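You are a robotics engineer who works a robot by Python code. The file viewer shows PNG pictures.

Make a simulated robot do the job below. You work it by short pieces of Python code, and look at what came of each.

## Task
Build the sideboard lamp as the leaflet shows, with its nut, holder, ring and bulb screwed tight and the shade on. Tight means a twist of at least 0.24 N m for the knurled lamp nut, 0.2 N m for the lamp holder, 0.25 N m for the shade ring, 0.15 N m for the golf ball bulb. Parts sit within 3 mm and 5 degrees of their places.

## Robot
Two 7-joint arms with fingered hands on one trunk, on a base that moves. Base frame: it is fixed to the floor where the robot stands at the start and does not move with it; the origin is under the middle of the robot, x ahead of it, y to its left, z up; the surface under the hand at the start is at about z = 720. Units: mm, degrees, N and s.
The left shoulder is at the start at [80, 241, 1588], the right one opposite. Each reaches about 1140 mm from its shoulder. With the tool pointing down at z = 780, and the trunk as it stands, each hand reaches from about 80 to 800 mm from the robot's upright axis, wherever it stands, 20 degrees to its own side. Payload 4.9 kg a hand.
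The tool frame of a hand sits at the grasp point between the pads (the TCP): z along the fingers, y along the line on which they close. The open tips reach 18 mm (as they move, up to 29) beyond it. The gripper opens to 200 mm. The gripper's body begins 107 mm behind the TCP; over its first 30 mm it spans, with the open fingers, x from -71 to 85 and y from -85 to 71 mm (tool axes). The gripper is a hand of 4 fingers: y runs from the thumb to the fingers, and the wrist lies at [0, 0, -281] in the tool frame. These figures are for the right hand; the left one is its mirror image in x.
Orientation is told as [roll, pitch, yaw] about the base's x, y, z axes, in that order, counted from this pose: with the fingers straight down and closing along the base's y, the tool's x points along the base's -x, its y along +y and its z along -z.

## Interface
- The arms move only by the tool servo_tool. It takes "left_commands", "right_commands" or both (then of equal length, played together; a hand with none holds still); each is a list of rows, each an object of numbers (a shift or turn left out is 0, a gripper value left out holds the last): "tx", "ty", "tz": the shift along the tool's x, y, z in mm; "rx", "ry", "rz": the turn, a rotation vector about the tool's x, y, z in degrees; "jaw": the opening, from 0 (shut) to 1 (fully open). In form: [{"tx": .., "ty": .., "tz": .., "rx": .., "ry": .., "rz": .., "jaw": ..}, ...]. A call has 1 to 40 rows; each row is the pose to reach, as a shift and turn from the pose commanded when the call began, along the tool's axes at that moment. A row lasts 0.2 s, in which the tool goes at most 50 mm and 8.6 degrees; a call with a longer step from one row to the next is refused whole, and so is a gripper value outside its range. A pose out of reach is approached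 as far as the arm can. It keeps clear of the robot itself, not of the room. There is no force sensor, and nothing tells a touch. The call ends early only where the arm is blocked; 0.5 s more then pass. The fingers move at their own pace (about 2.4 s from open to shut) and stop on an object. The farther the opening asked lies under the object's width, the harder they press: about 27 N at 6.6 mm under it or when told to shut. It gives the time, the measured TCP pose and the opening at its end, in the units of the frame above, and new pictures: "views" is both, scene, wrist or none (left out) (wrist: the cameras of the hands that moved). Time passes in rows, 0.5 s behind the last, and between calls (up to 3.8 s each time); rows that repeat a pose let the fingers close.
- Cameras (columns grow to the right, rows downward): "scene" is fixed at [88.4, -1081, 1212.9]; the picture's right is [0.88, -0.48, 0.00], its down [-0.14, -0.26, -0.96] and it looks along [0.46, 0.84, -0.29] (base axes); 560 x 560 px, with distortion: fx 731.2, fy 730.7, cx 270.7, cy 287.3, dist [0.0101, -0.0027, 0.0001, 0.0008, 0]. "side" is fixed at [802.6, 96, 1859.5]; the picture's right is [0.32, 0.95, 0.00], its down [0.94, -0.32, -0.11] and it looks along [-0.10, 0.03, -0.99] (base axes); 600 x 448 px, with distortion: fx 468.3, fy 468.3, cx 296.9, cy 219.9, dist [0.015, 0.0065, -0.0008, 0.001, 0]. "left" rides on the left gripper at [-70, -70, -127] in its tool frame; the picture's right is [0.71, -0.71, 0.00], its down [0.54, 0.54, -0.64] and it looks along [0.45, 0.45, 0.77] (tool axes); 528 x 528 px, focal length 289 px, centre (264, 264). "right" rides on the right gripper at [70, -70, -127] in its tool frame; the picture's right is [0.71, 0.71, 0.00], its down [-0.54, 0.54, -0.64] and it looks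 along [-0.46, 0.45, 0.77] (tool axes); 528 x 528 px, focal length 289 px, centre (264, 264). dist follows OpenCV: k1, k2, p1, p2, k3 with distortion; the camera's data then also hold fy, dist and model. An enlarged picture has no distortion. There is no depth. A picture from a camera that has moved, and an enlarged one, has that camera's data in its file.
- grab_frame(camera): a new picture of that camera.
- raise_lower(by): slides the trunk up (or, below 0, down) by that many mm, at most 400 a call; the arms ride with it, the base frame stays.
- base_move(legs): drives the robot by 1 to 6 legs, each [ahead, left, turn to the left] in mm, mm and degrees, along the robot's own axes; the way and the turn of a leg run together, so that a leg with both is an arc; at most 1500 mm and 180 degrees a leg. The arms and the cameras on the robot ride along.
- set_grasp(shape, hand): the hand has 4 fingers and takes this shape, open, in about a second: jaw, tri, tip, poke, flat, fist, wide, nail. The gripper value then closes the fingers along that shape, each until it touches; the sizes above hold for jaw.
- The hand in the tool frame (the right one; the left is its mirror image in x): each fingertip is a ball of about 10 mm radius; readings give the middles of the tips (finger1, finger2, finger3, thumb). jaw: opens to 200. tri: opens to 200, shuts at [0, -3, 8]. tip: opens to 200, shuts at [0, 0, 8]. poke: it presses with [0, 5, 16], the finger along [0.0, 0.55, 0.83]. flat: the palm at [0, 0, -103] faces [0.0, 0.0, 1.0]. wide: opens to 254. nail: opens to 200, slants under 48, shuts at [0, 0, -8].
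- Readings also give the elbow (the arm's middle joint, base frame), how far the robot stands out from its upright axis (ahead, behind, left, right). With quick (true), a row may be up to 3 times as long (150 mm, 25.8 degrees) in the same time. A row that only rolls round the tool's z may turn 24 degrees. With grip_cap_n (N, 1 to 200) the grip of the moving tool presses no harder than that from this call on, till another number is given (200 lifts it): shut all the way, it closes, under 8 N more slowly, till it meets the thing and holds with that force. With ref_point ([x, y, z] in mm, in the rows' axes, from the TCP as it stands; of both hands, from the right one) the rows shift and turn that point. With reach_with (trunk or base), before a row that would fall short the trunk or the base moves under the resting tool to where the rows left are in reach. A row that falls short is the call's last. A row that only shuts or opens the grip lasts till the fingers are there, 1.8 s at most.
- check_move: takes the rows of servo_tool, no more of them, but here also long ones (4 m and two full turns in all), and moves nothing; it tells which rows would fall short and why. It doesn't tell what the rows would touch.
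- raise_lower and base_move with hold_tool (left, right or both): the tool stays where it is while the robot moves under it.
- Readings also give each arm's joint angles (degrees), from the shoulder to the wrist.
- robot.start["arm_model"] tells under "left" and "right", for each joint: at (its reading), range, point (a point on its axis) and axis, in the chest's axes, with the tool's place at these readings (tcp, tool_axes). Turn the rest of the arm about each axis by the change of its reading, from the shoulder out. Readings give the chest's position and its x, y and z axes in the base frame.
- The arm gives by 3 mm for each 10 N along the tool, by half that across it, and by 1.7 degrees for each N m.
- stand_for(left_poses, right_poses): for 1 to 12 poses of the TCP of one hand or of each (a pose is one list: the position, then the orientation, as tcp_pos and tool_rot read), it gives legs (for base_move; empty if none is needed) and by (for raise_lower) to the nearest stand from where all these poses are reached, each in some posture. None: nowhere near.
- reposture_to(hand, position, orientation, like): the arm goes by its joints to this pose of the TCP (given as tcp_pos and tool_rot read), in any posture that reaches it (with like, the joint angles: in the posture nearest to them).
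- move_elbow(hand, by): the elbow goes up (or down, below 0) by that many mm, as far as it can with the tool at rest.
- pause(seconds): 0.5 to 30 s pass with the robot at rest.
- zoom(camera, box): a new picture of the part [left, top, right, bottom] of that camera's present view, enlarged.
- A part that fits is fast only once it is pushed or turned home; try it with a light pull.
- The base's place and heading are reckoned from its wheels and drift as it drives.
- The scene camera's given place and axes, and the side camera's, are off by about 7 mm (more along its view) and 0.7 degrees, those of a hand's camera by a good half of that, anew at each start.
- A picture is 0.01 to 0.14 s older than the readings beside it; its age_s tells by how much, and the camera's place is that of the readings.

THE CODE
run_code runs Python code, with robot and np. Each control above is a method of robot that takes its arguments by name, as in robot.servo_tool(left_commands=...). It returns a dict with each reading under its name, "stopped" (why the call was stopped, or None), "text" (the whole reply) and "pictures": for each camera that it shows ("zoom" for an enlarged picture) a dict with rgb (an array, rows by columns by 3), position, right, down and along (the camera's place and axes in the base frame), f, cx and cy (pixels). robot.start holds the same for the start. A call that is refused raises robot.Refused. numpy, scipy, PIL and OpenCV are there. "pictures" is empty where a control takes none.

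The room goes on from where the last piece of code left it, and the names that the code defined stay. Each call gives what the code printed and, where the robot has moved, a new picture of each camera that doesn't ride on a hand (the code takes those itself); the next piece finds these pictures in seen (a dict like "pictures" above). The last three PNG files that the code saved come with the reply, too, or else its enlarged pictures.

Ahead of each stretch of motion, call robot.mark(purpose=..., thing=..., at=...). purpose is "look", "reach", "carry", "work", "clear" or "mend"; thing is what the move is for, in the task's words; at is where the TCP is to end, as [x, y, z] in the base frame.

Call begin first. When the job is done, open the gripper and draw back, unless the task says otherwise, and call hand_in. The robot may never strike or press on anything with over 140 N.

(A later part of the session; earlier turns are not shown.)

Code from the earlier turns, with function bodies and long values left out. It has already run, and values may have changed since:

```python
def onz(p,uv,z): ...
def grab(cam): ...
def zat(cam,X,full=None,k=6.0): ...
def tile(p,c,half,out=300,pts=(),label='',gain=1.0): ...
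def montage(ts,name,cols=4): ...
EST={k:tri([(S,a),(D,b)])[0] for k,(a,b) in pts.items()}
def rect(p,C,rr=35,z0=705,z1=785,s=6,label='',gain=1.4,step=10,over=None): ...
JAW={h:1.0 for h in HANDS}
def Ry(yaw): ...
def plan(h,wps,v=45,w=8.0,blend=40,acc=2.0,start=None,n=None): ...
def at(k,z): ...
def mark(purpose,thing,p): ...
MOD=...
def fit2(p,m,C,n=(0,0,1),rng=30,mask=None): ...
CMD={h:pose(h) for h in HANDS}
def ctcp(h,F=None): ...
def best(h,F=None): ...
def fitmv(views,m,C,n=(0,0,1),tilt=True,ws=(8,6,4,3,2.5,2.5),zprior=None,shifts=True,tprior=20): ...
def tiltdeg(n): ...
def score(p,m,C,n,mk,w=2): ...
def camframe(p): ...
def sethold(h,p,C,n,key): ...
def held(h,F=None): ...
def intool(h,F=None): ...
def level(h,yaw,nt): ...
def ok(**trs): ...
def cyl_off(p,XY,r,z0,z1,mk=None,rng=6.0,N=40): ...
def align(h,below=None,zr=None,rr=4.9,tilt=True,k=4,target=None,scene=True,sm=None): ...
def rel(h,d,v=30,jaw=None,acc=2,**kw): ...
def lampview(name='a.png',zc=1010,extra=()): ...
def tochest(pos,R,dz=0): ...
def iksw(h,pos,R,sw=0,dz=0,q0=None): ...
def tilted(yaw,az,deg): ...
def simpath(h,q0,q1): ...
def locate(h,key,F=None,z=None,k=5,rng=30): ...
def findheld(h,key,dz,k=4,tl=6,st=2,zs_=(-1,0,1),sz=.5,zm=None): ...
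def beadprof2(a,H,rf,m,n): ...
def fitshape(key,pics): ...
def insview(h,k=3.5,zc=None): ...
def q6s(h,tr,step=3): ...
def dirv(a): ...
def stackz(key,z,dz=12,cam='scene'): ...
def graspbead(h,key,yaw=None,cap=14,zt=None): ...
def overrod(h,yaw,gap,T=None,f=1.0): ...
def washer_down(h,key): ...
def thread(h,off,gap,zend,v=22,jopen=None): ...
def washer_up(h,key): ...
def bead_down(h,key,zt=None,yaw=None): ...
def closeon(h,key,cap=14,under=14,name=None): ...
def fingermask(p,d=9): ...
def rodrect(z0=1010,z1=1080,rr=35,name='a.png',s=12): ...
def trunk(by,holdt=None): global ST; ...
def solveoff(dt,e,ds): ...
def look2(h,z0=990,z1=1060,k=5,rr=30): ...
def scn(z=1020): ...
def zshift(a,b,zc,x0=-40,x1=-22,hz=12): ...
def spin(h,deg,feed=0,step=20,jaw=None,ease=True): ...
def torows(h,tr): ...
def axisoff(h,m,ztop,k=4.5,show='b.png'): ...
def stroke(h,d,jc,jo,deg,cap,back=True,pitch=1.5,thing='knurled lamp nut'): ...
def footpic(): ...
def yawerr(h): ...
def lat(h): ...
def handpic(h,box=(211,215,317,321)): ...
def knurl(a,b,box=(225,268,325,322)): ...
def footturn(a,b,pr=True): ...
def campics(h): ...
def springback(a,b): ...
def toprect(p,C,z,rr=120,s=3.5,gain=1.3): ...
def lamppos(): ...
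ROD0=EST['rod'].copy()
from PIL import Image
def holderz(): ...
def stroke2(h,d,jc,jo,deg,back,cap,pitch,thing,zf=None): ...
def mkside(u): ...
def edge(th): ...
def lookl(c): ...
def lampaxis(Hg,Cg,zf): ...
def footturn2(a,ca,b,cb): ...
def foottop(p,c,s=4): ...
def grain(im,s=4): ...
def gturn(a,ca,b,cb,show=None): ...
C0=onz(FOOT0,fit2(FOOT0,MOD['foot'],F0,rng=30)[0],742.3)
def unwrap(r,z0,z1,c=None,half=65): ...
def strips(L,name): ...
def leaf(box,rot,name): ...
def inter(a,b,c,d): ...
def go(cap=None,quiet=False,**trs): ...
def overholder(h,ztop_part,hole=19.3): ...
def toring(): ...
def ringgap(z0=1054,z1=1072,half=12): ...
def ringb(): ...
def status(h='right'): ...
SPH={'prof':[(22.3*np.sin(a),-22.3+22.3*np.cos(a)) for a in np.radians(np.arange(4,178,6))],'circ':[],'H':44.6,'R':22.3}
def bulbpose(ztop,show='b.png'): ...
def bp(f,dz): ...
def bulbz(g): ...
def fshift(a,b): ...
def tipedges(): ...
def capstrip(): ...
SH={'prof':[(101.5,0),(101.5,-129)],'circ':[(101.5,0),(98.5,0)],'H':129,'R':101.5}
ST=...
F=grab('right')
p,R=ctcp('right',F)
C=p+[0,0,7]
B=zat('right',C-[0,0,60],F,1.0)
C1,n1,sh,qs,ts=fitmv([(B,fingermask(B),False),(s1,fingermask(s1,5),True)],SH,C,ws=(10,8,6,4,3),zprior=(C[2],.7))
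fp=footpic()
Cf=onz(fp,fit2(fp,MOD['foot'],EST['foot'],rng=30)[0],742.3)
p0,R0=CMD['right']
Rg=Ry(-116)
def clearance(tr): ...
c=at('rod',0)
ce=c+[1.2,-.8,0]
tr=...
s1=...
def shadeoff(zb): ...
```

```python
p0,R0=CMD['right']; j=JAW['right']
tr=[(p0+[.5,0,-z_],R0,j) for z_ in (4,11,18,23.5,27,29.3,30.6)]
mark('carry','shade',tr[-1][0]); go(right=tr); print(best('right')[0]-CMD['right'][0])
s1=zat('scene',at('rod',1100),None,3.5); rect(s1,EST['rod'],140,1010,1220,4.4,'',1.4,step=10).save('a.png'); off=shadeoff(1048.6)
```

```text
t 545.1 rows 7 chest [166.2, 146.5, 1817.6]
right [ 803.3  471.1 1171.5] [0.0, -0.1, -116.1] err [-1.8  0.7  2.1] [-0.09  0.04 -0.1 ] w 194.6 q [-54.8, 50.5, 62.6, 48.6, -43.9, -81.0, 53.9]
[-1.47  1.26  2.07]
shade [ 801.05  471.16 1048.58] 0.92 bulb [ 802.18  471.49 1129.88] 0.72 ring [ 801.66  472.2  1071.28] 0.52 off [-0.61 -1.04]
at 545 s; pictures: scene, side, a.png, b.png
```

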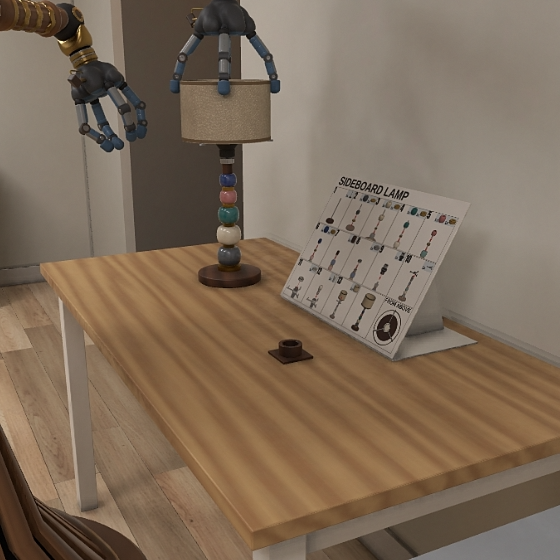

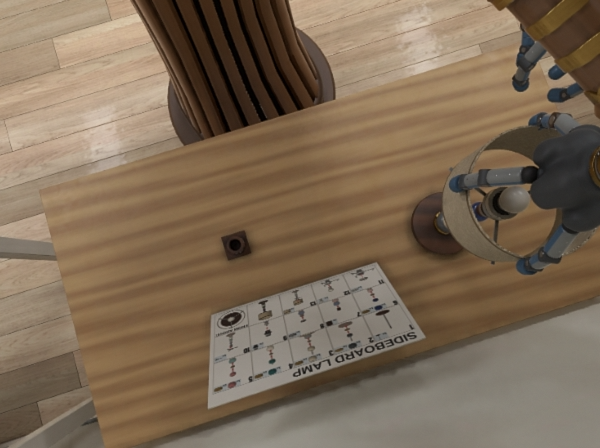

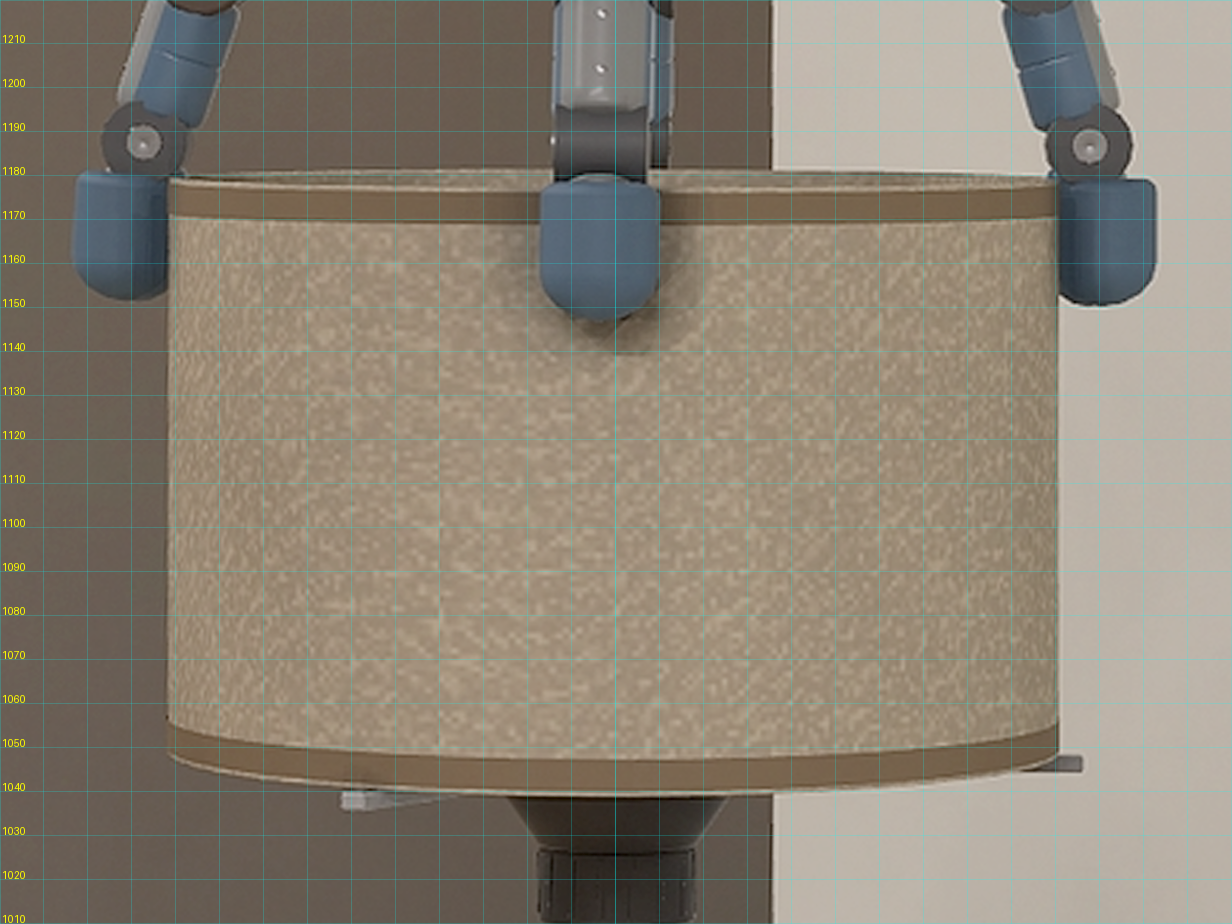

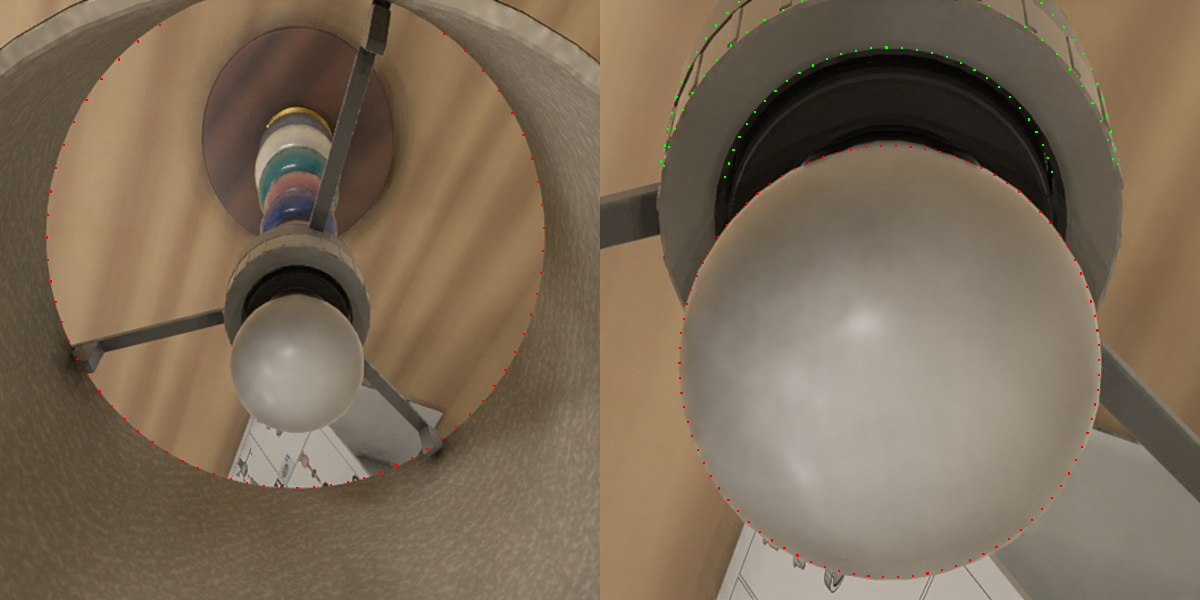

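```python
p0,R0=CMD['right']; pe=np.array([700,130,1120.])
st=(p0+[0,0,1],R0,.88)
tr=plan('right',[dict(p=p0+[0,0,66],jaw=.9,blend=14,v=26),dict(p=p0+[-62,-215,52],R=tilted(-116,50,8),blend=40),dict(p=pe,R=tilted(-116,35,6))],v=42,start=st)
for t in tr: print(t[0],round(np.linalg.norm(t[0][:2]-c[:2])))
q6s('right',tr,1)
if ok(right=[st]+tr):
    mark('clear','shade',pe); go(right=[(p0,R0,.88)]); print(ST['right_fingertips'])
    s1=zat('scene',at('rod',1100),None,3.5); rect(s1,EST['rod'],140,1010,1220,4.4,'',1.4,step=10).save('a.png'); shadeoff(1048.6)
```

```text
[ 805.1   470.4  1176.51] 2
[ 805.1   470.4  1194.86] 2
[ 805.1   470.4  1220.05] 2
[ 798.61  447.89 1233.93] 24
[ 787.34  408.82 1231.39] 64
[ 776.08  369.76 1228.85] 105
[ 764.81  330.7  1226.3 ] 146
[ 753.55  291.64 1223.74] 186
[ 742.14  253.83 1214.45] 226
[ 731.23  220.85 1193.46] 261
[ 720.71  190.25 1168.72] 293
[ 710.2   159.68 1144.  ] 325
[ 702.55  137.42 1126.  ] 349
[ 700.  130. 1120.] 357
right q6 [-89, -91, -95, -99, -102, -104, -105, -105, -104, -102, -100, -97, -95, -95, -95]
t 546.7 rows 1 chest [166.0, 146.4, 1817.6]
right [ 803.6  471.1 1171.2] [0.0, 0.0, -116.3] err [-1.5  0.7  1.8] [ 0.   0.  -0.3] w 223.0 q [-54.7, 50.6, 62.6, 48.4, -43.9, -80.9, 54.0]
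[[121.2, 0.4, 1.8], [-0.3, 121.1, 1.0], [-122.9, -0.3, 1.6], [-0.6, -122.4, 1.3]]
shade [ 801.3   471.28 1048.59] 0.98 bulb [ 802.5   471.49 1129.89] 0.81 ring [ 801.98  472.15 1071.29] 0.5 off [-0.69 -0.87]
at 547 s; pictures: scene, side, a.png, b.png
```

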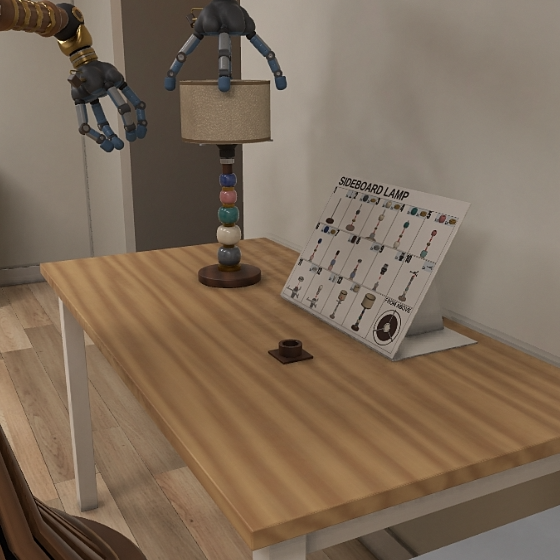

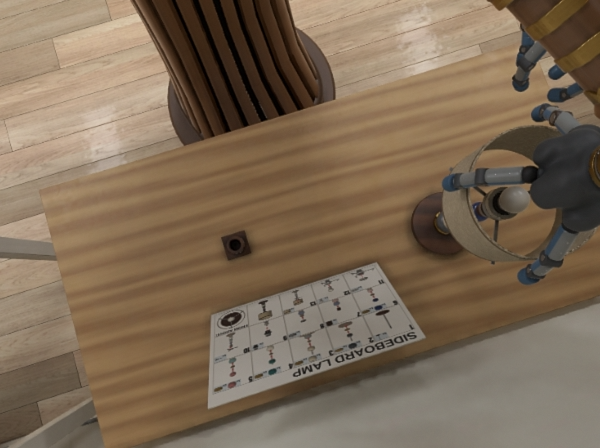

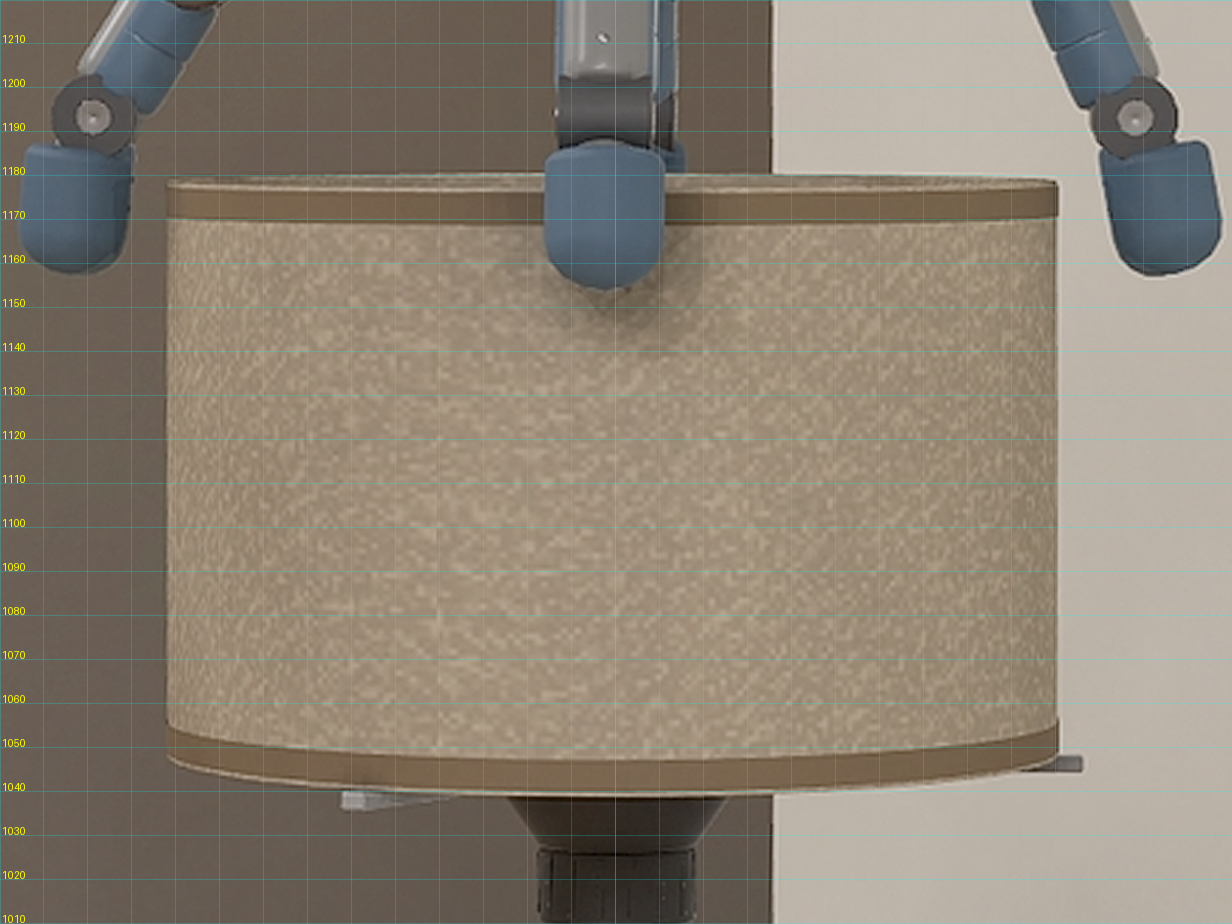

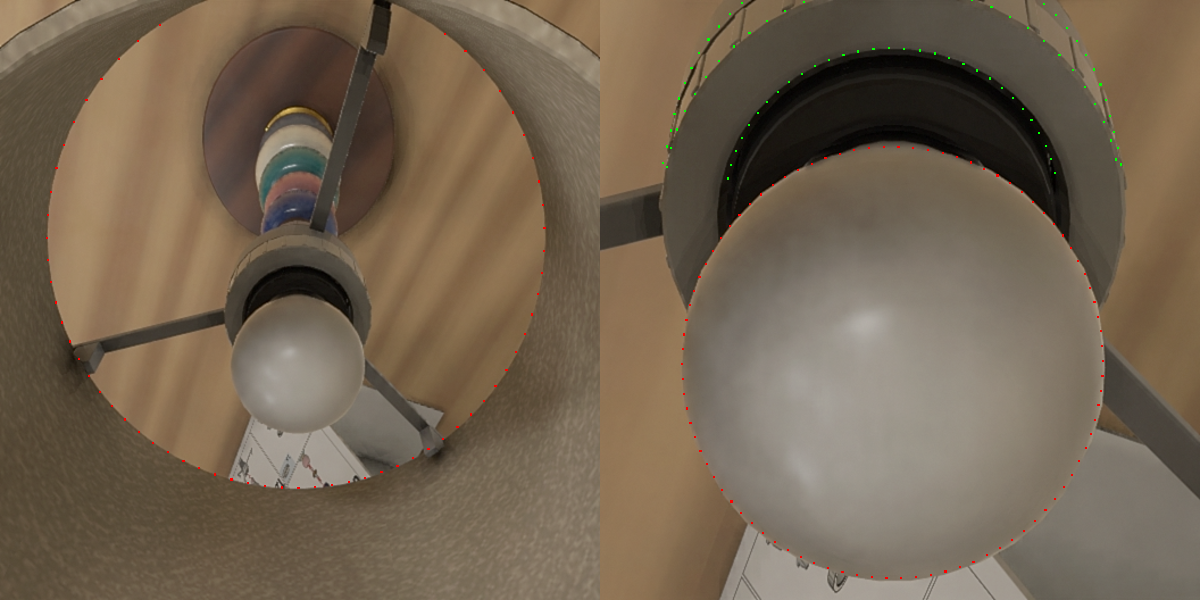

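```python
go(right=tr)
s1=zat('scene',at('rod',945),None,2.3); rect(s1,EST['rod'],140,690,1200,2.2,'',1.4,step=20).save('a.png')
s2=zat('side',at('rod',1080),None,3); Image.fromarray(s2['rgb']).resize((1200,894),Image.LANCZOS).save('b.png')
s3=zat('scene',at('rod',790),None,5); rect(s3,EST['rod'],85,700,880,5.5,'',1.4,step=10).save('c.png')
Fs=grab('scene'); Fd=grab('side'); a1=zat('scene',at('rod',1113),Fs,4); 
C1,n1,sh,qs,ts=fitmv([(a1,None,False),(zat('side',at('rod',1130),Fd,3),None,False)],{**SH,'prof':[(101.5,0),(101.5,-130)],'H':130},at('rod',1178.5),ws=(6,4,3)); print('shade top',C1,'tilt',tiltdeg(n1),qs,'lamp',EST['rod'])
print('holder line',holderz()); fp=footpic(); print(ST['left_grip_width'],ST['right_grip_width'])
```

```text
t 550.6 rows 14 chest [163.3, 143.8, 1815.2]
right [ 698.5  131.1 1121.4] [2.8, 5.3, -115.7] err [-1.5  1.1  1.4] [0.1  0.08 0.18] w 227.5 q [-97.5, 28.8, 113.5, 106.0, -22.1, -88.5, 20.7]
shade top [ 802.67  471.41 1178.42] tilt [-0.15 -0.19] [0.81, 0.81] lamp [ 803.4  471.2 1025.1]
holder line 1027.65
60.2 227.5
at 551 s; pictures: scene, side, a.png, b.png, c.png
```

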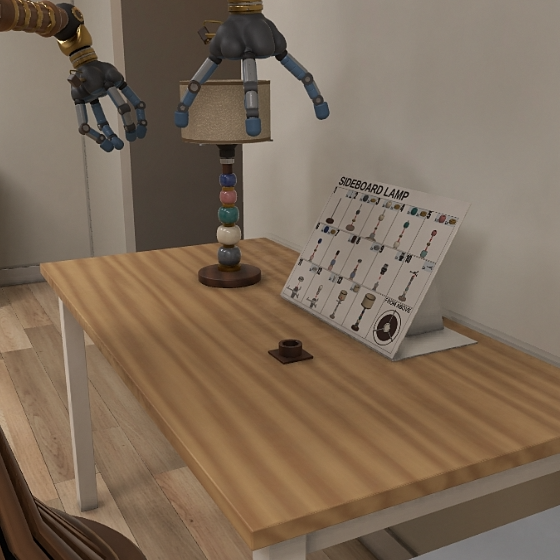

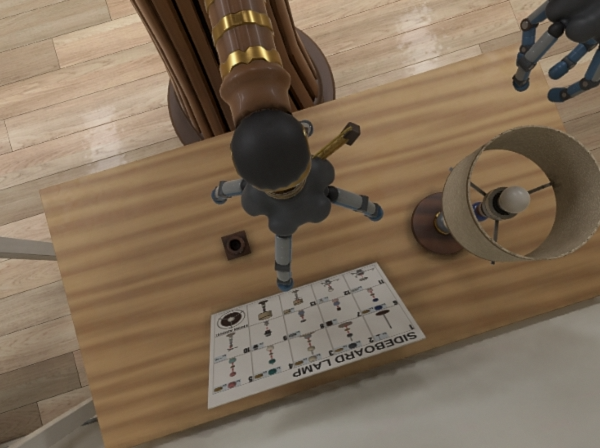

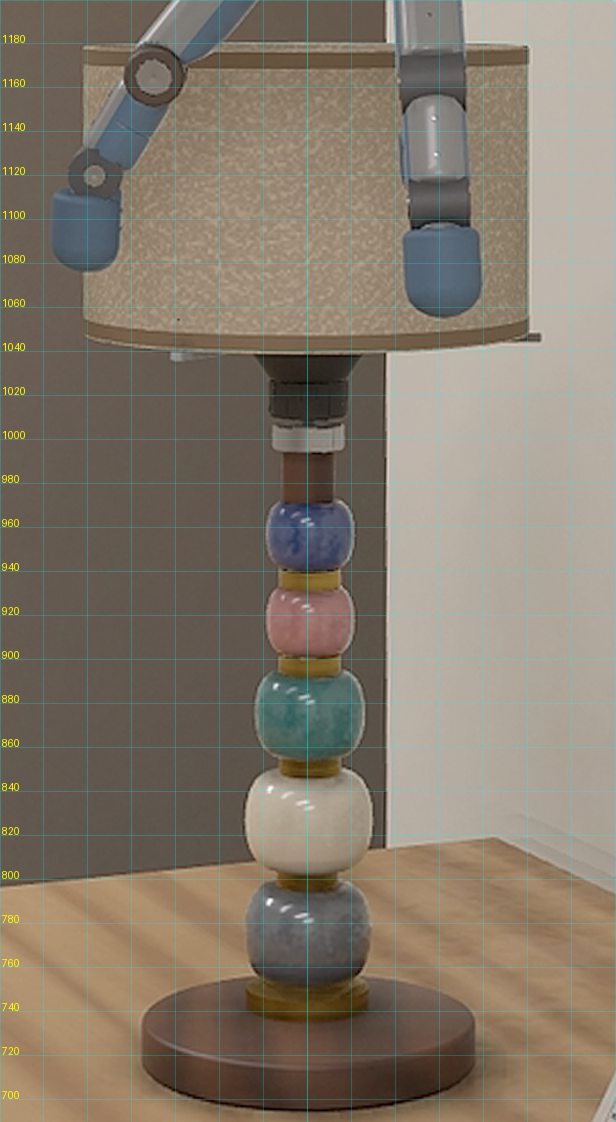

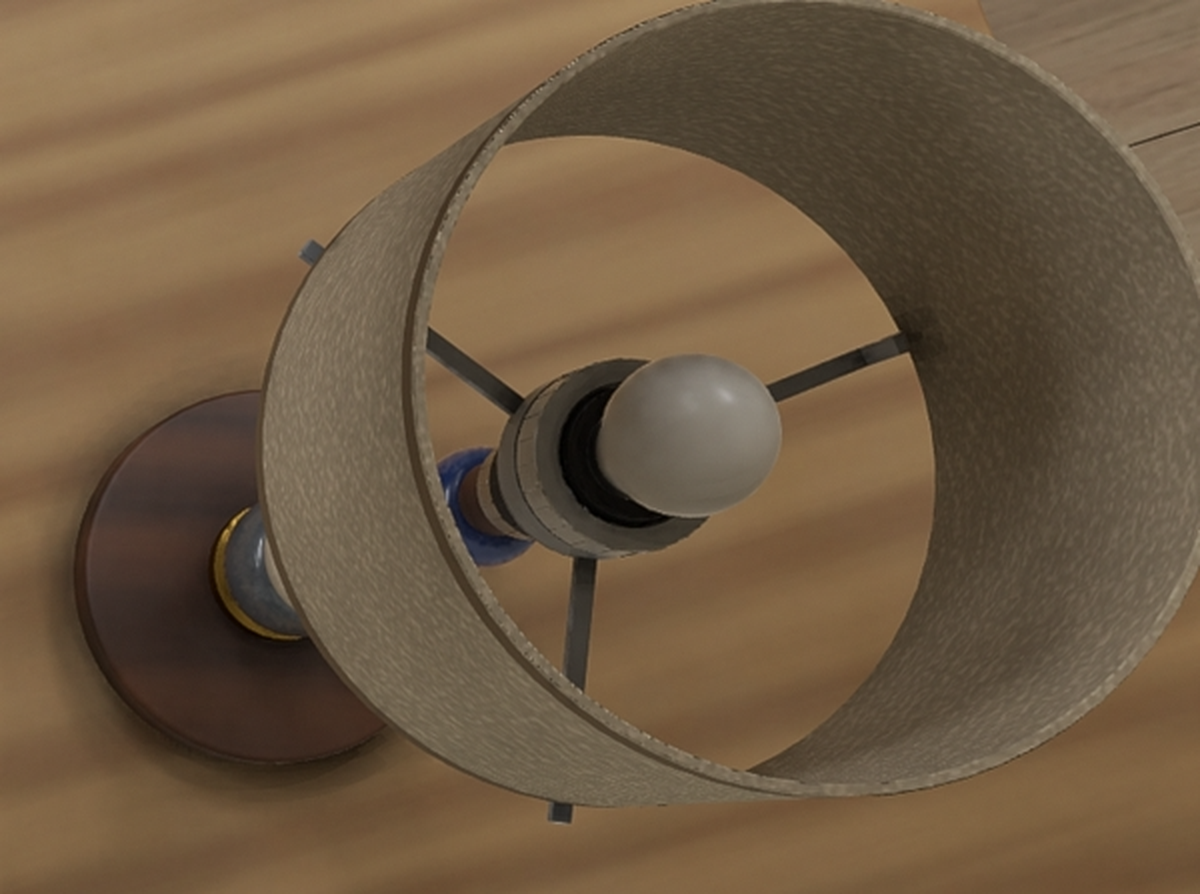

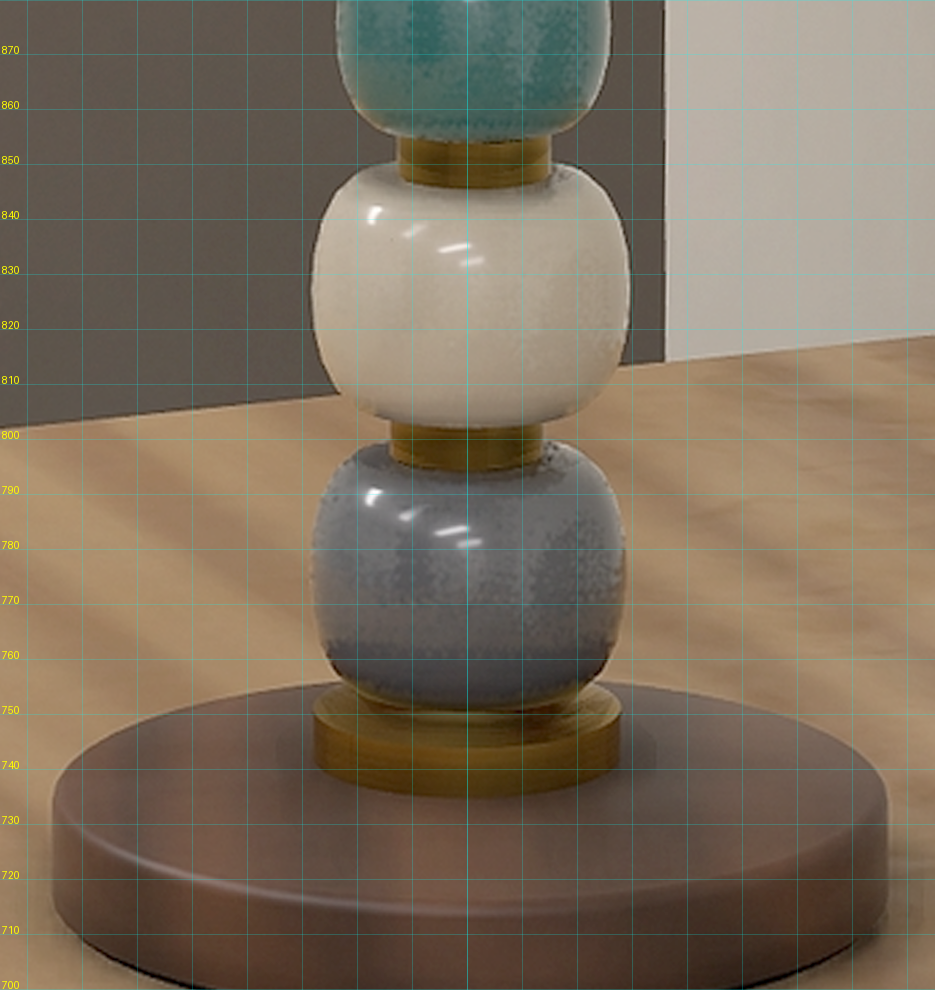

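Request:
hand_in()

```text
Handed in.
```

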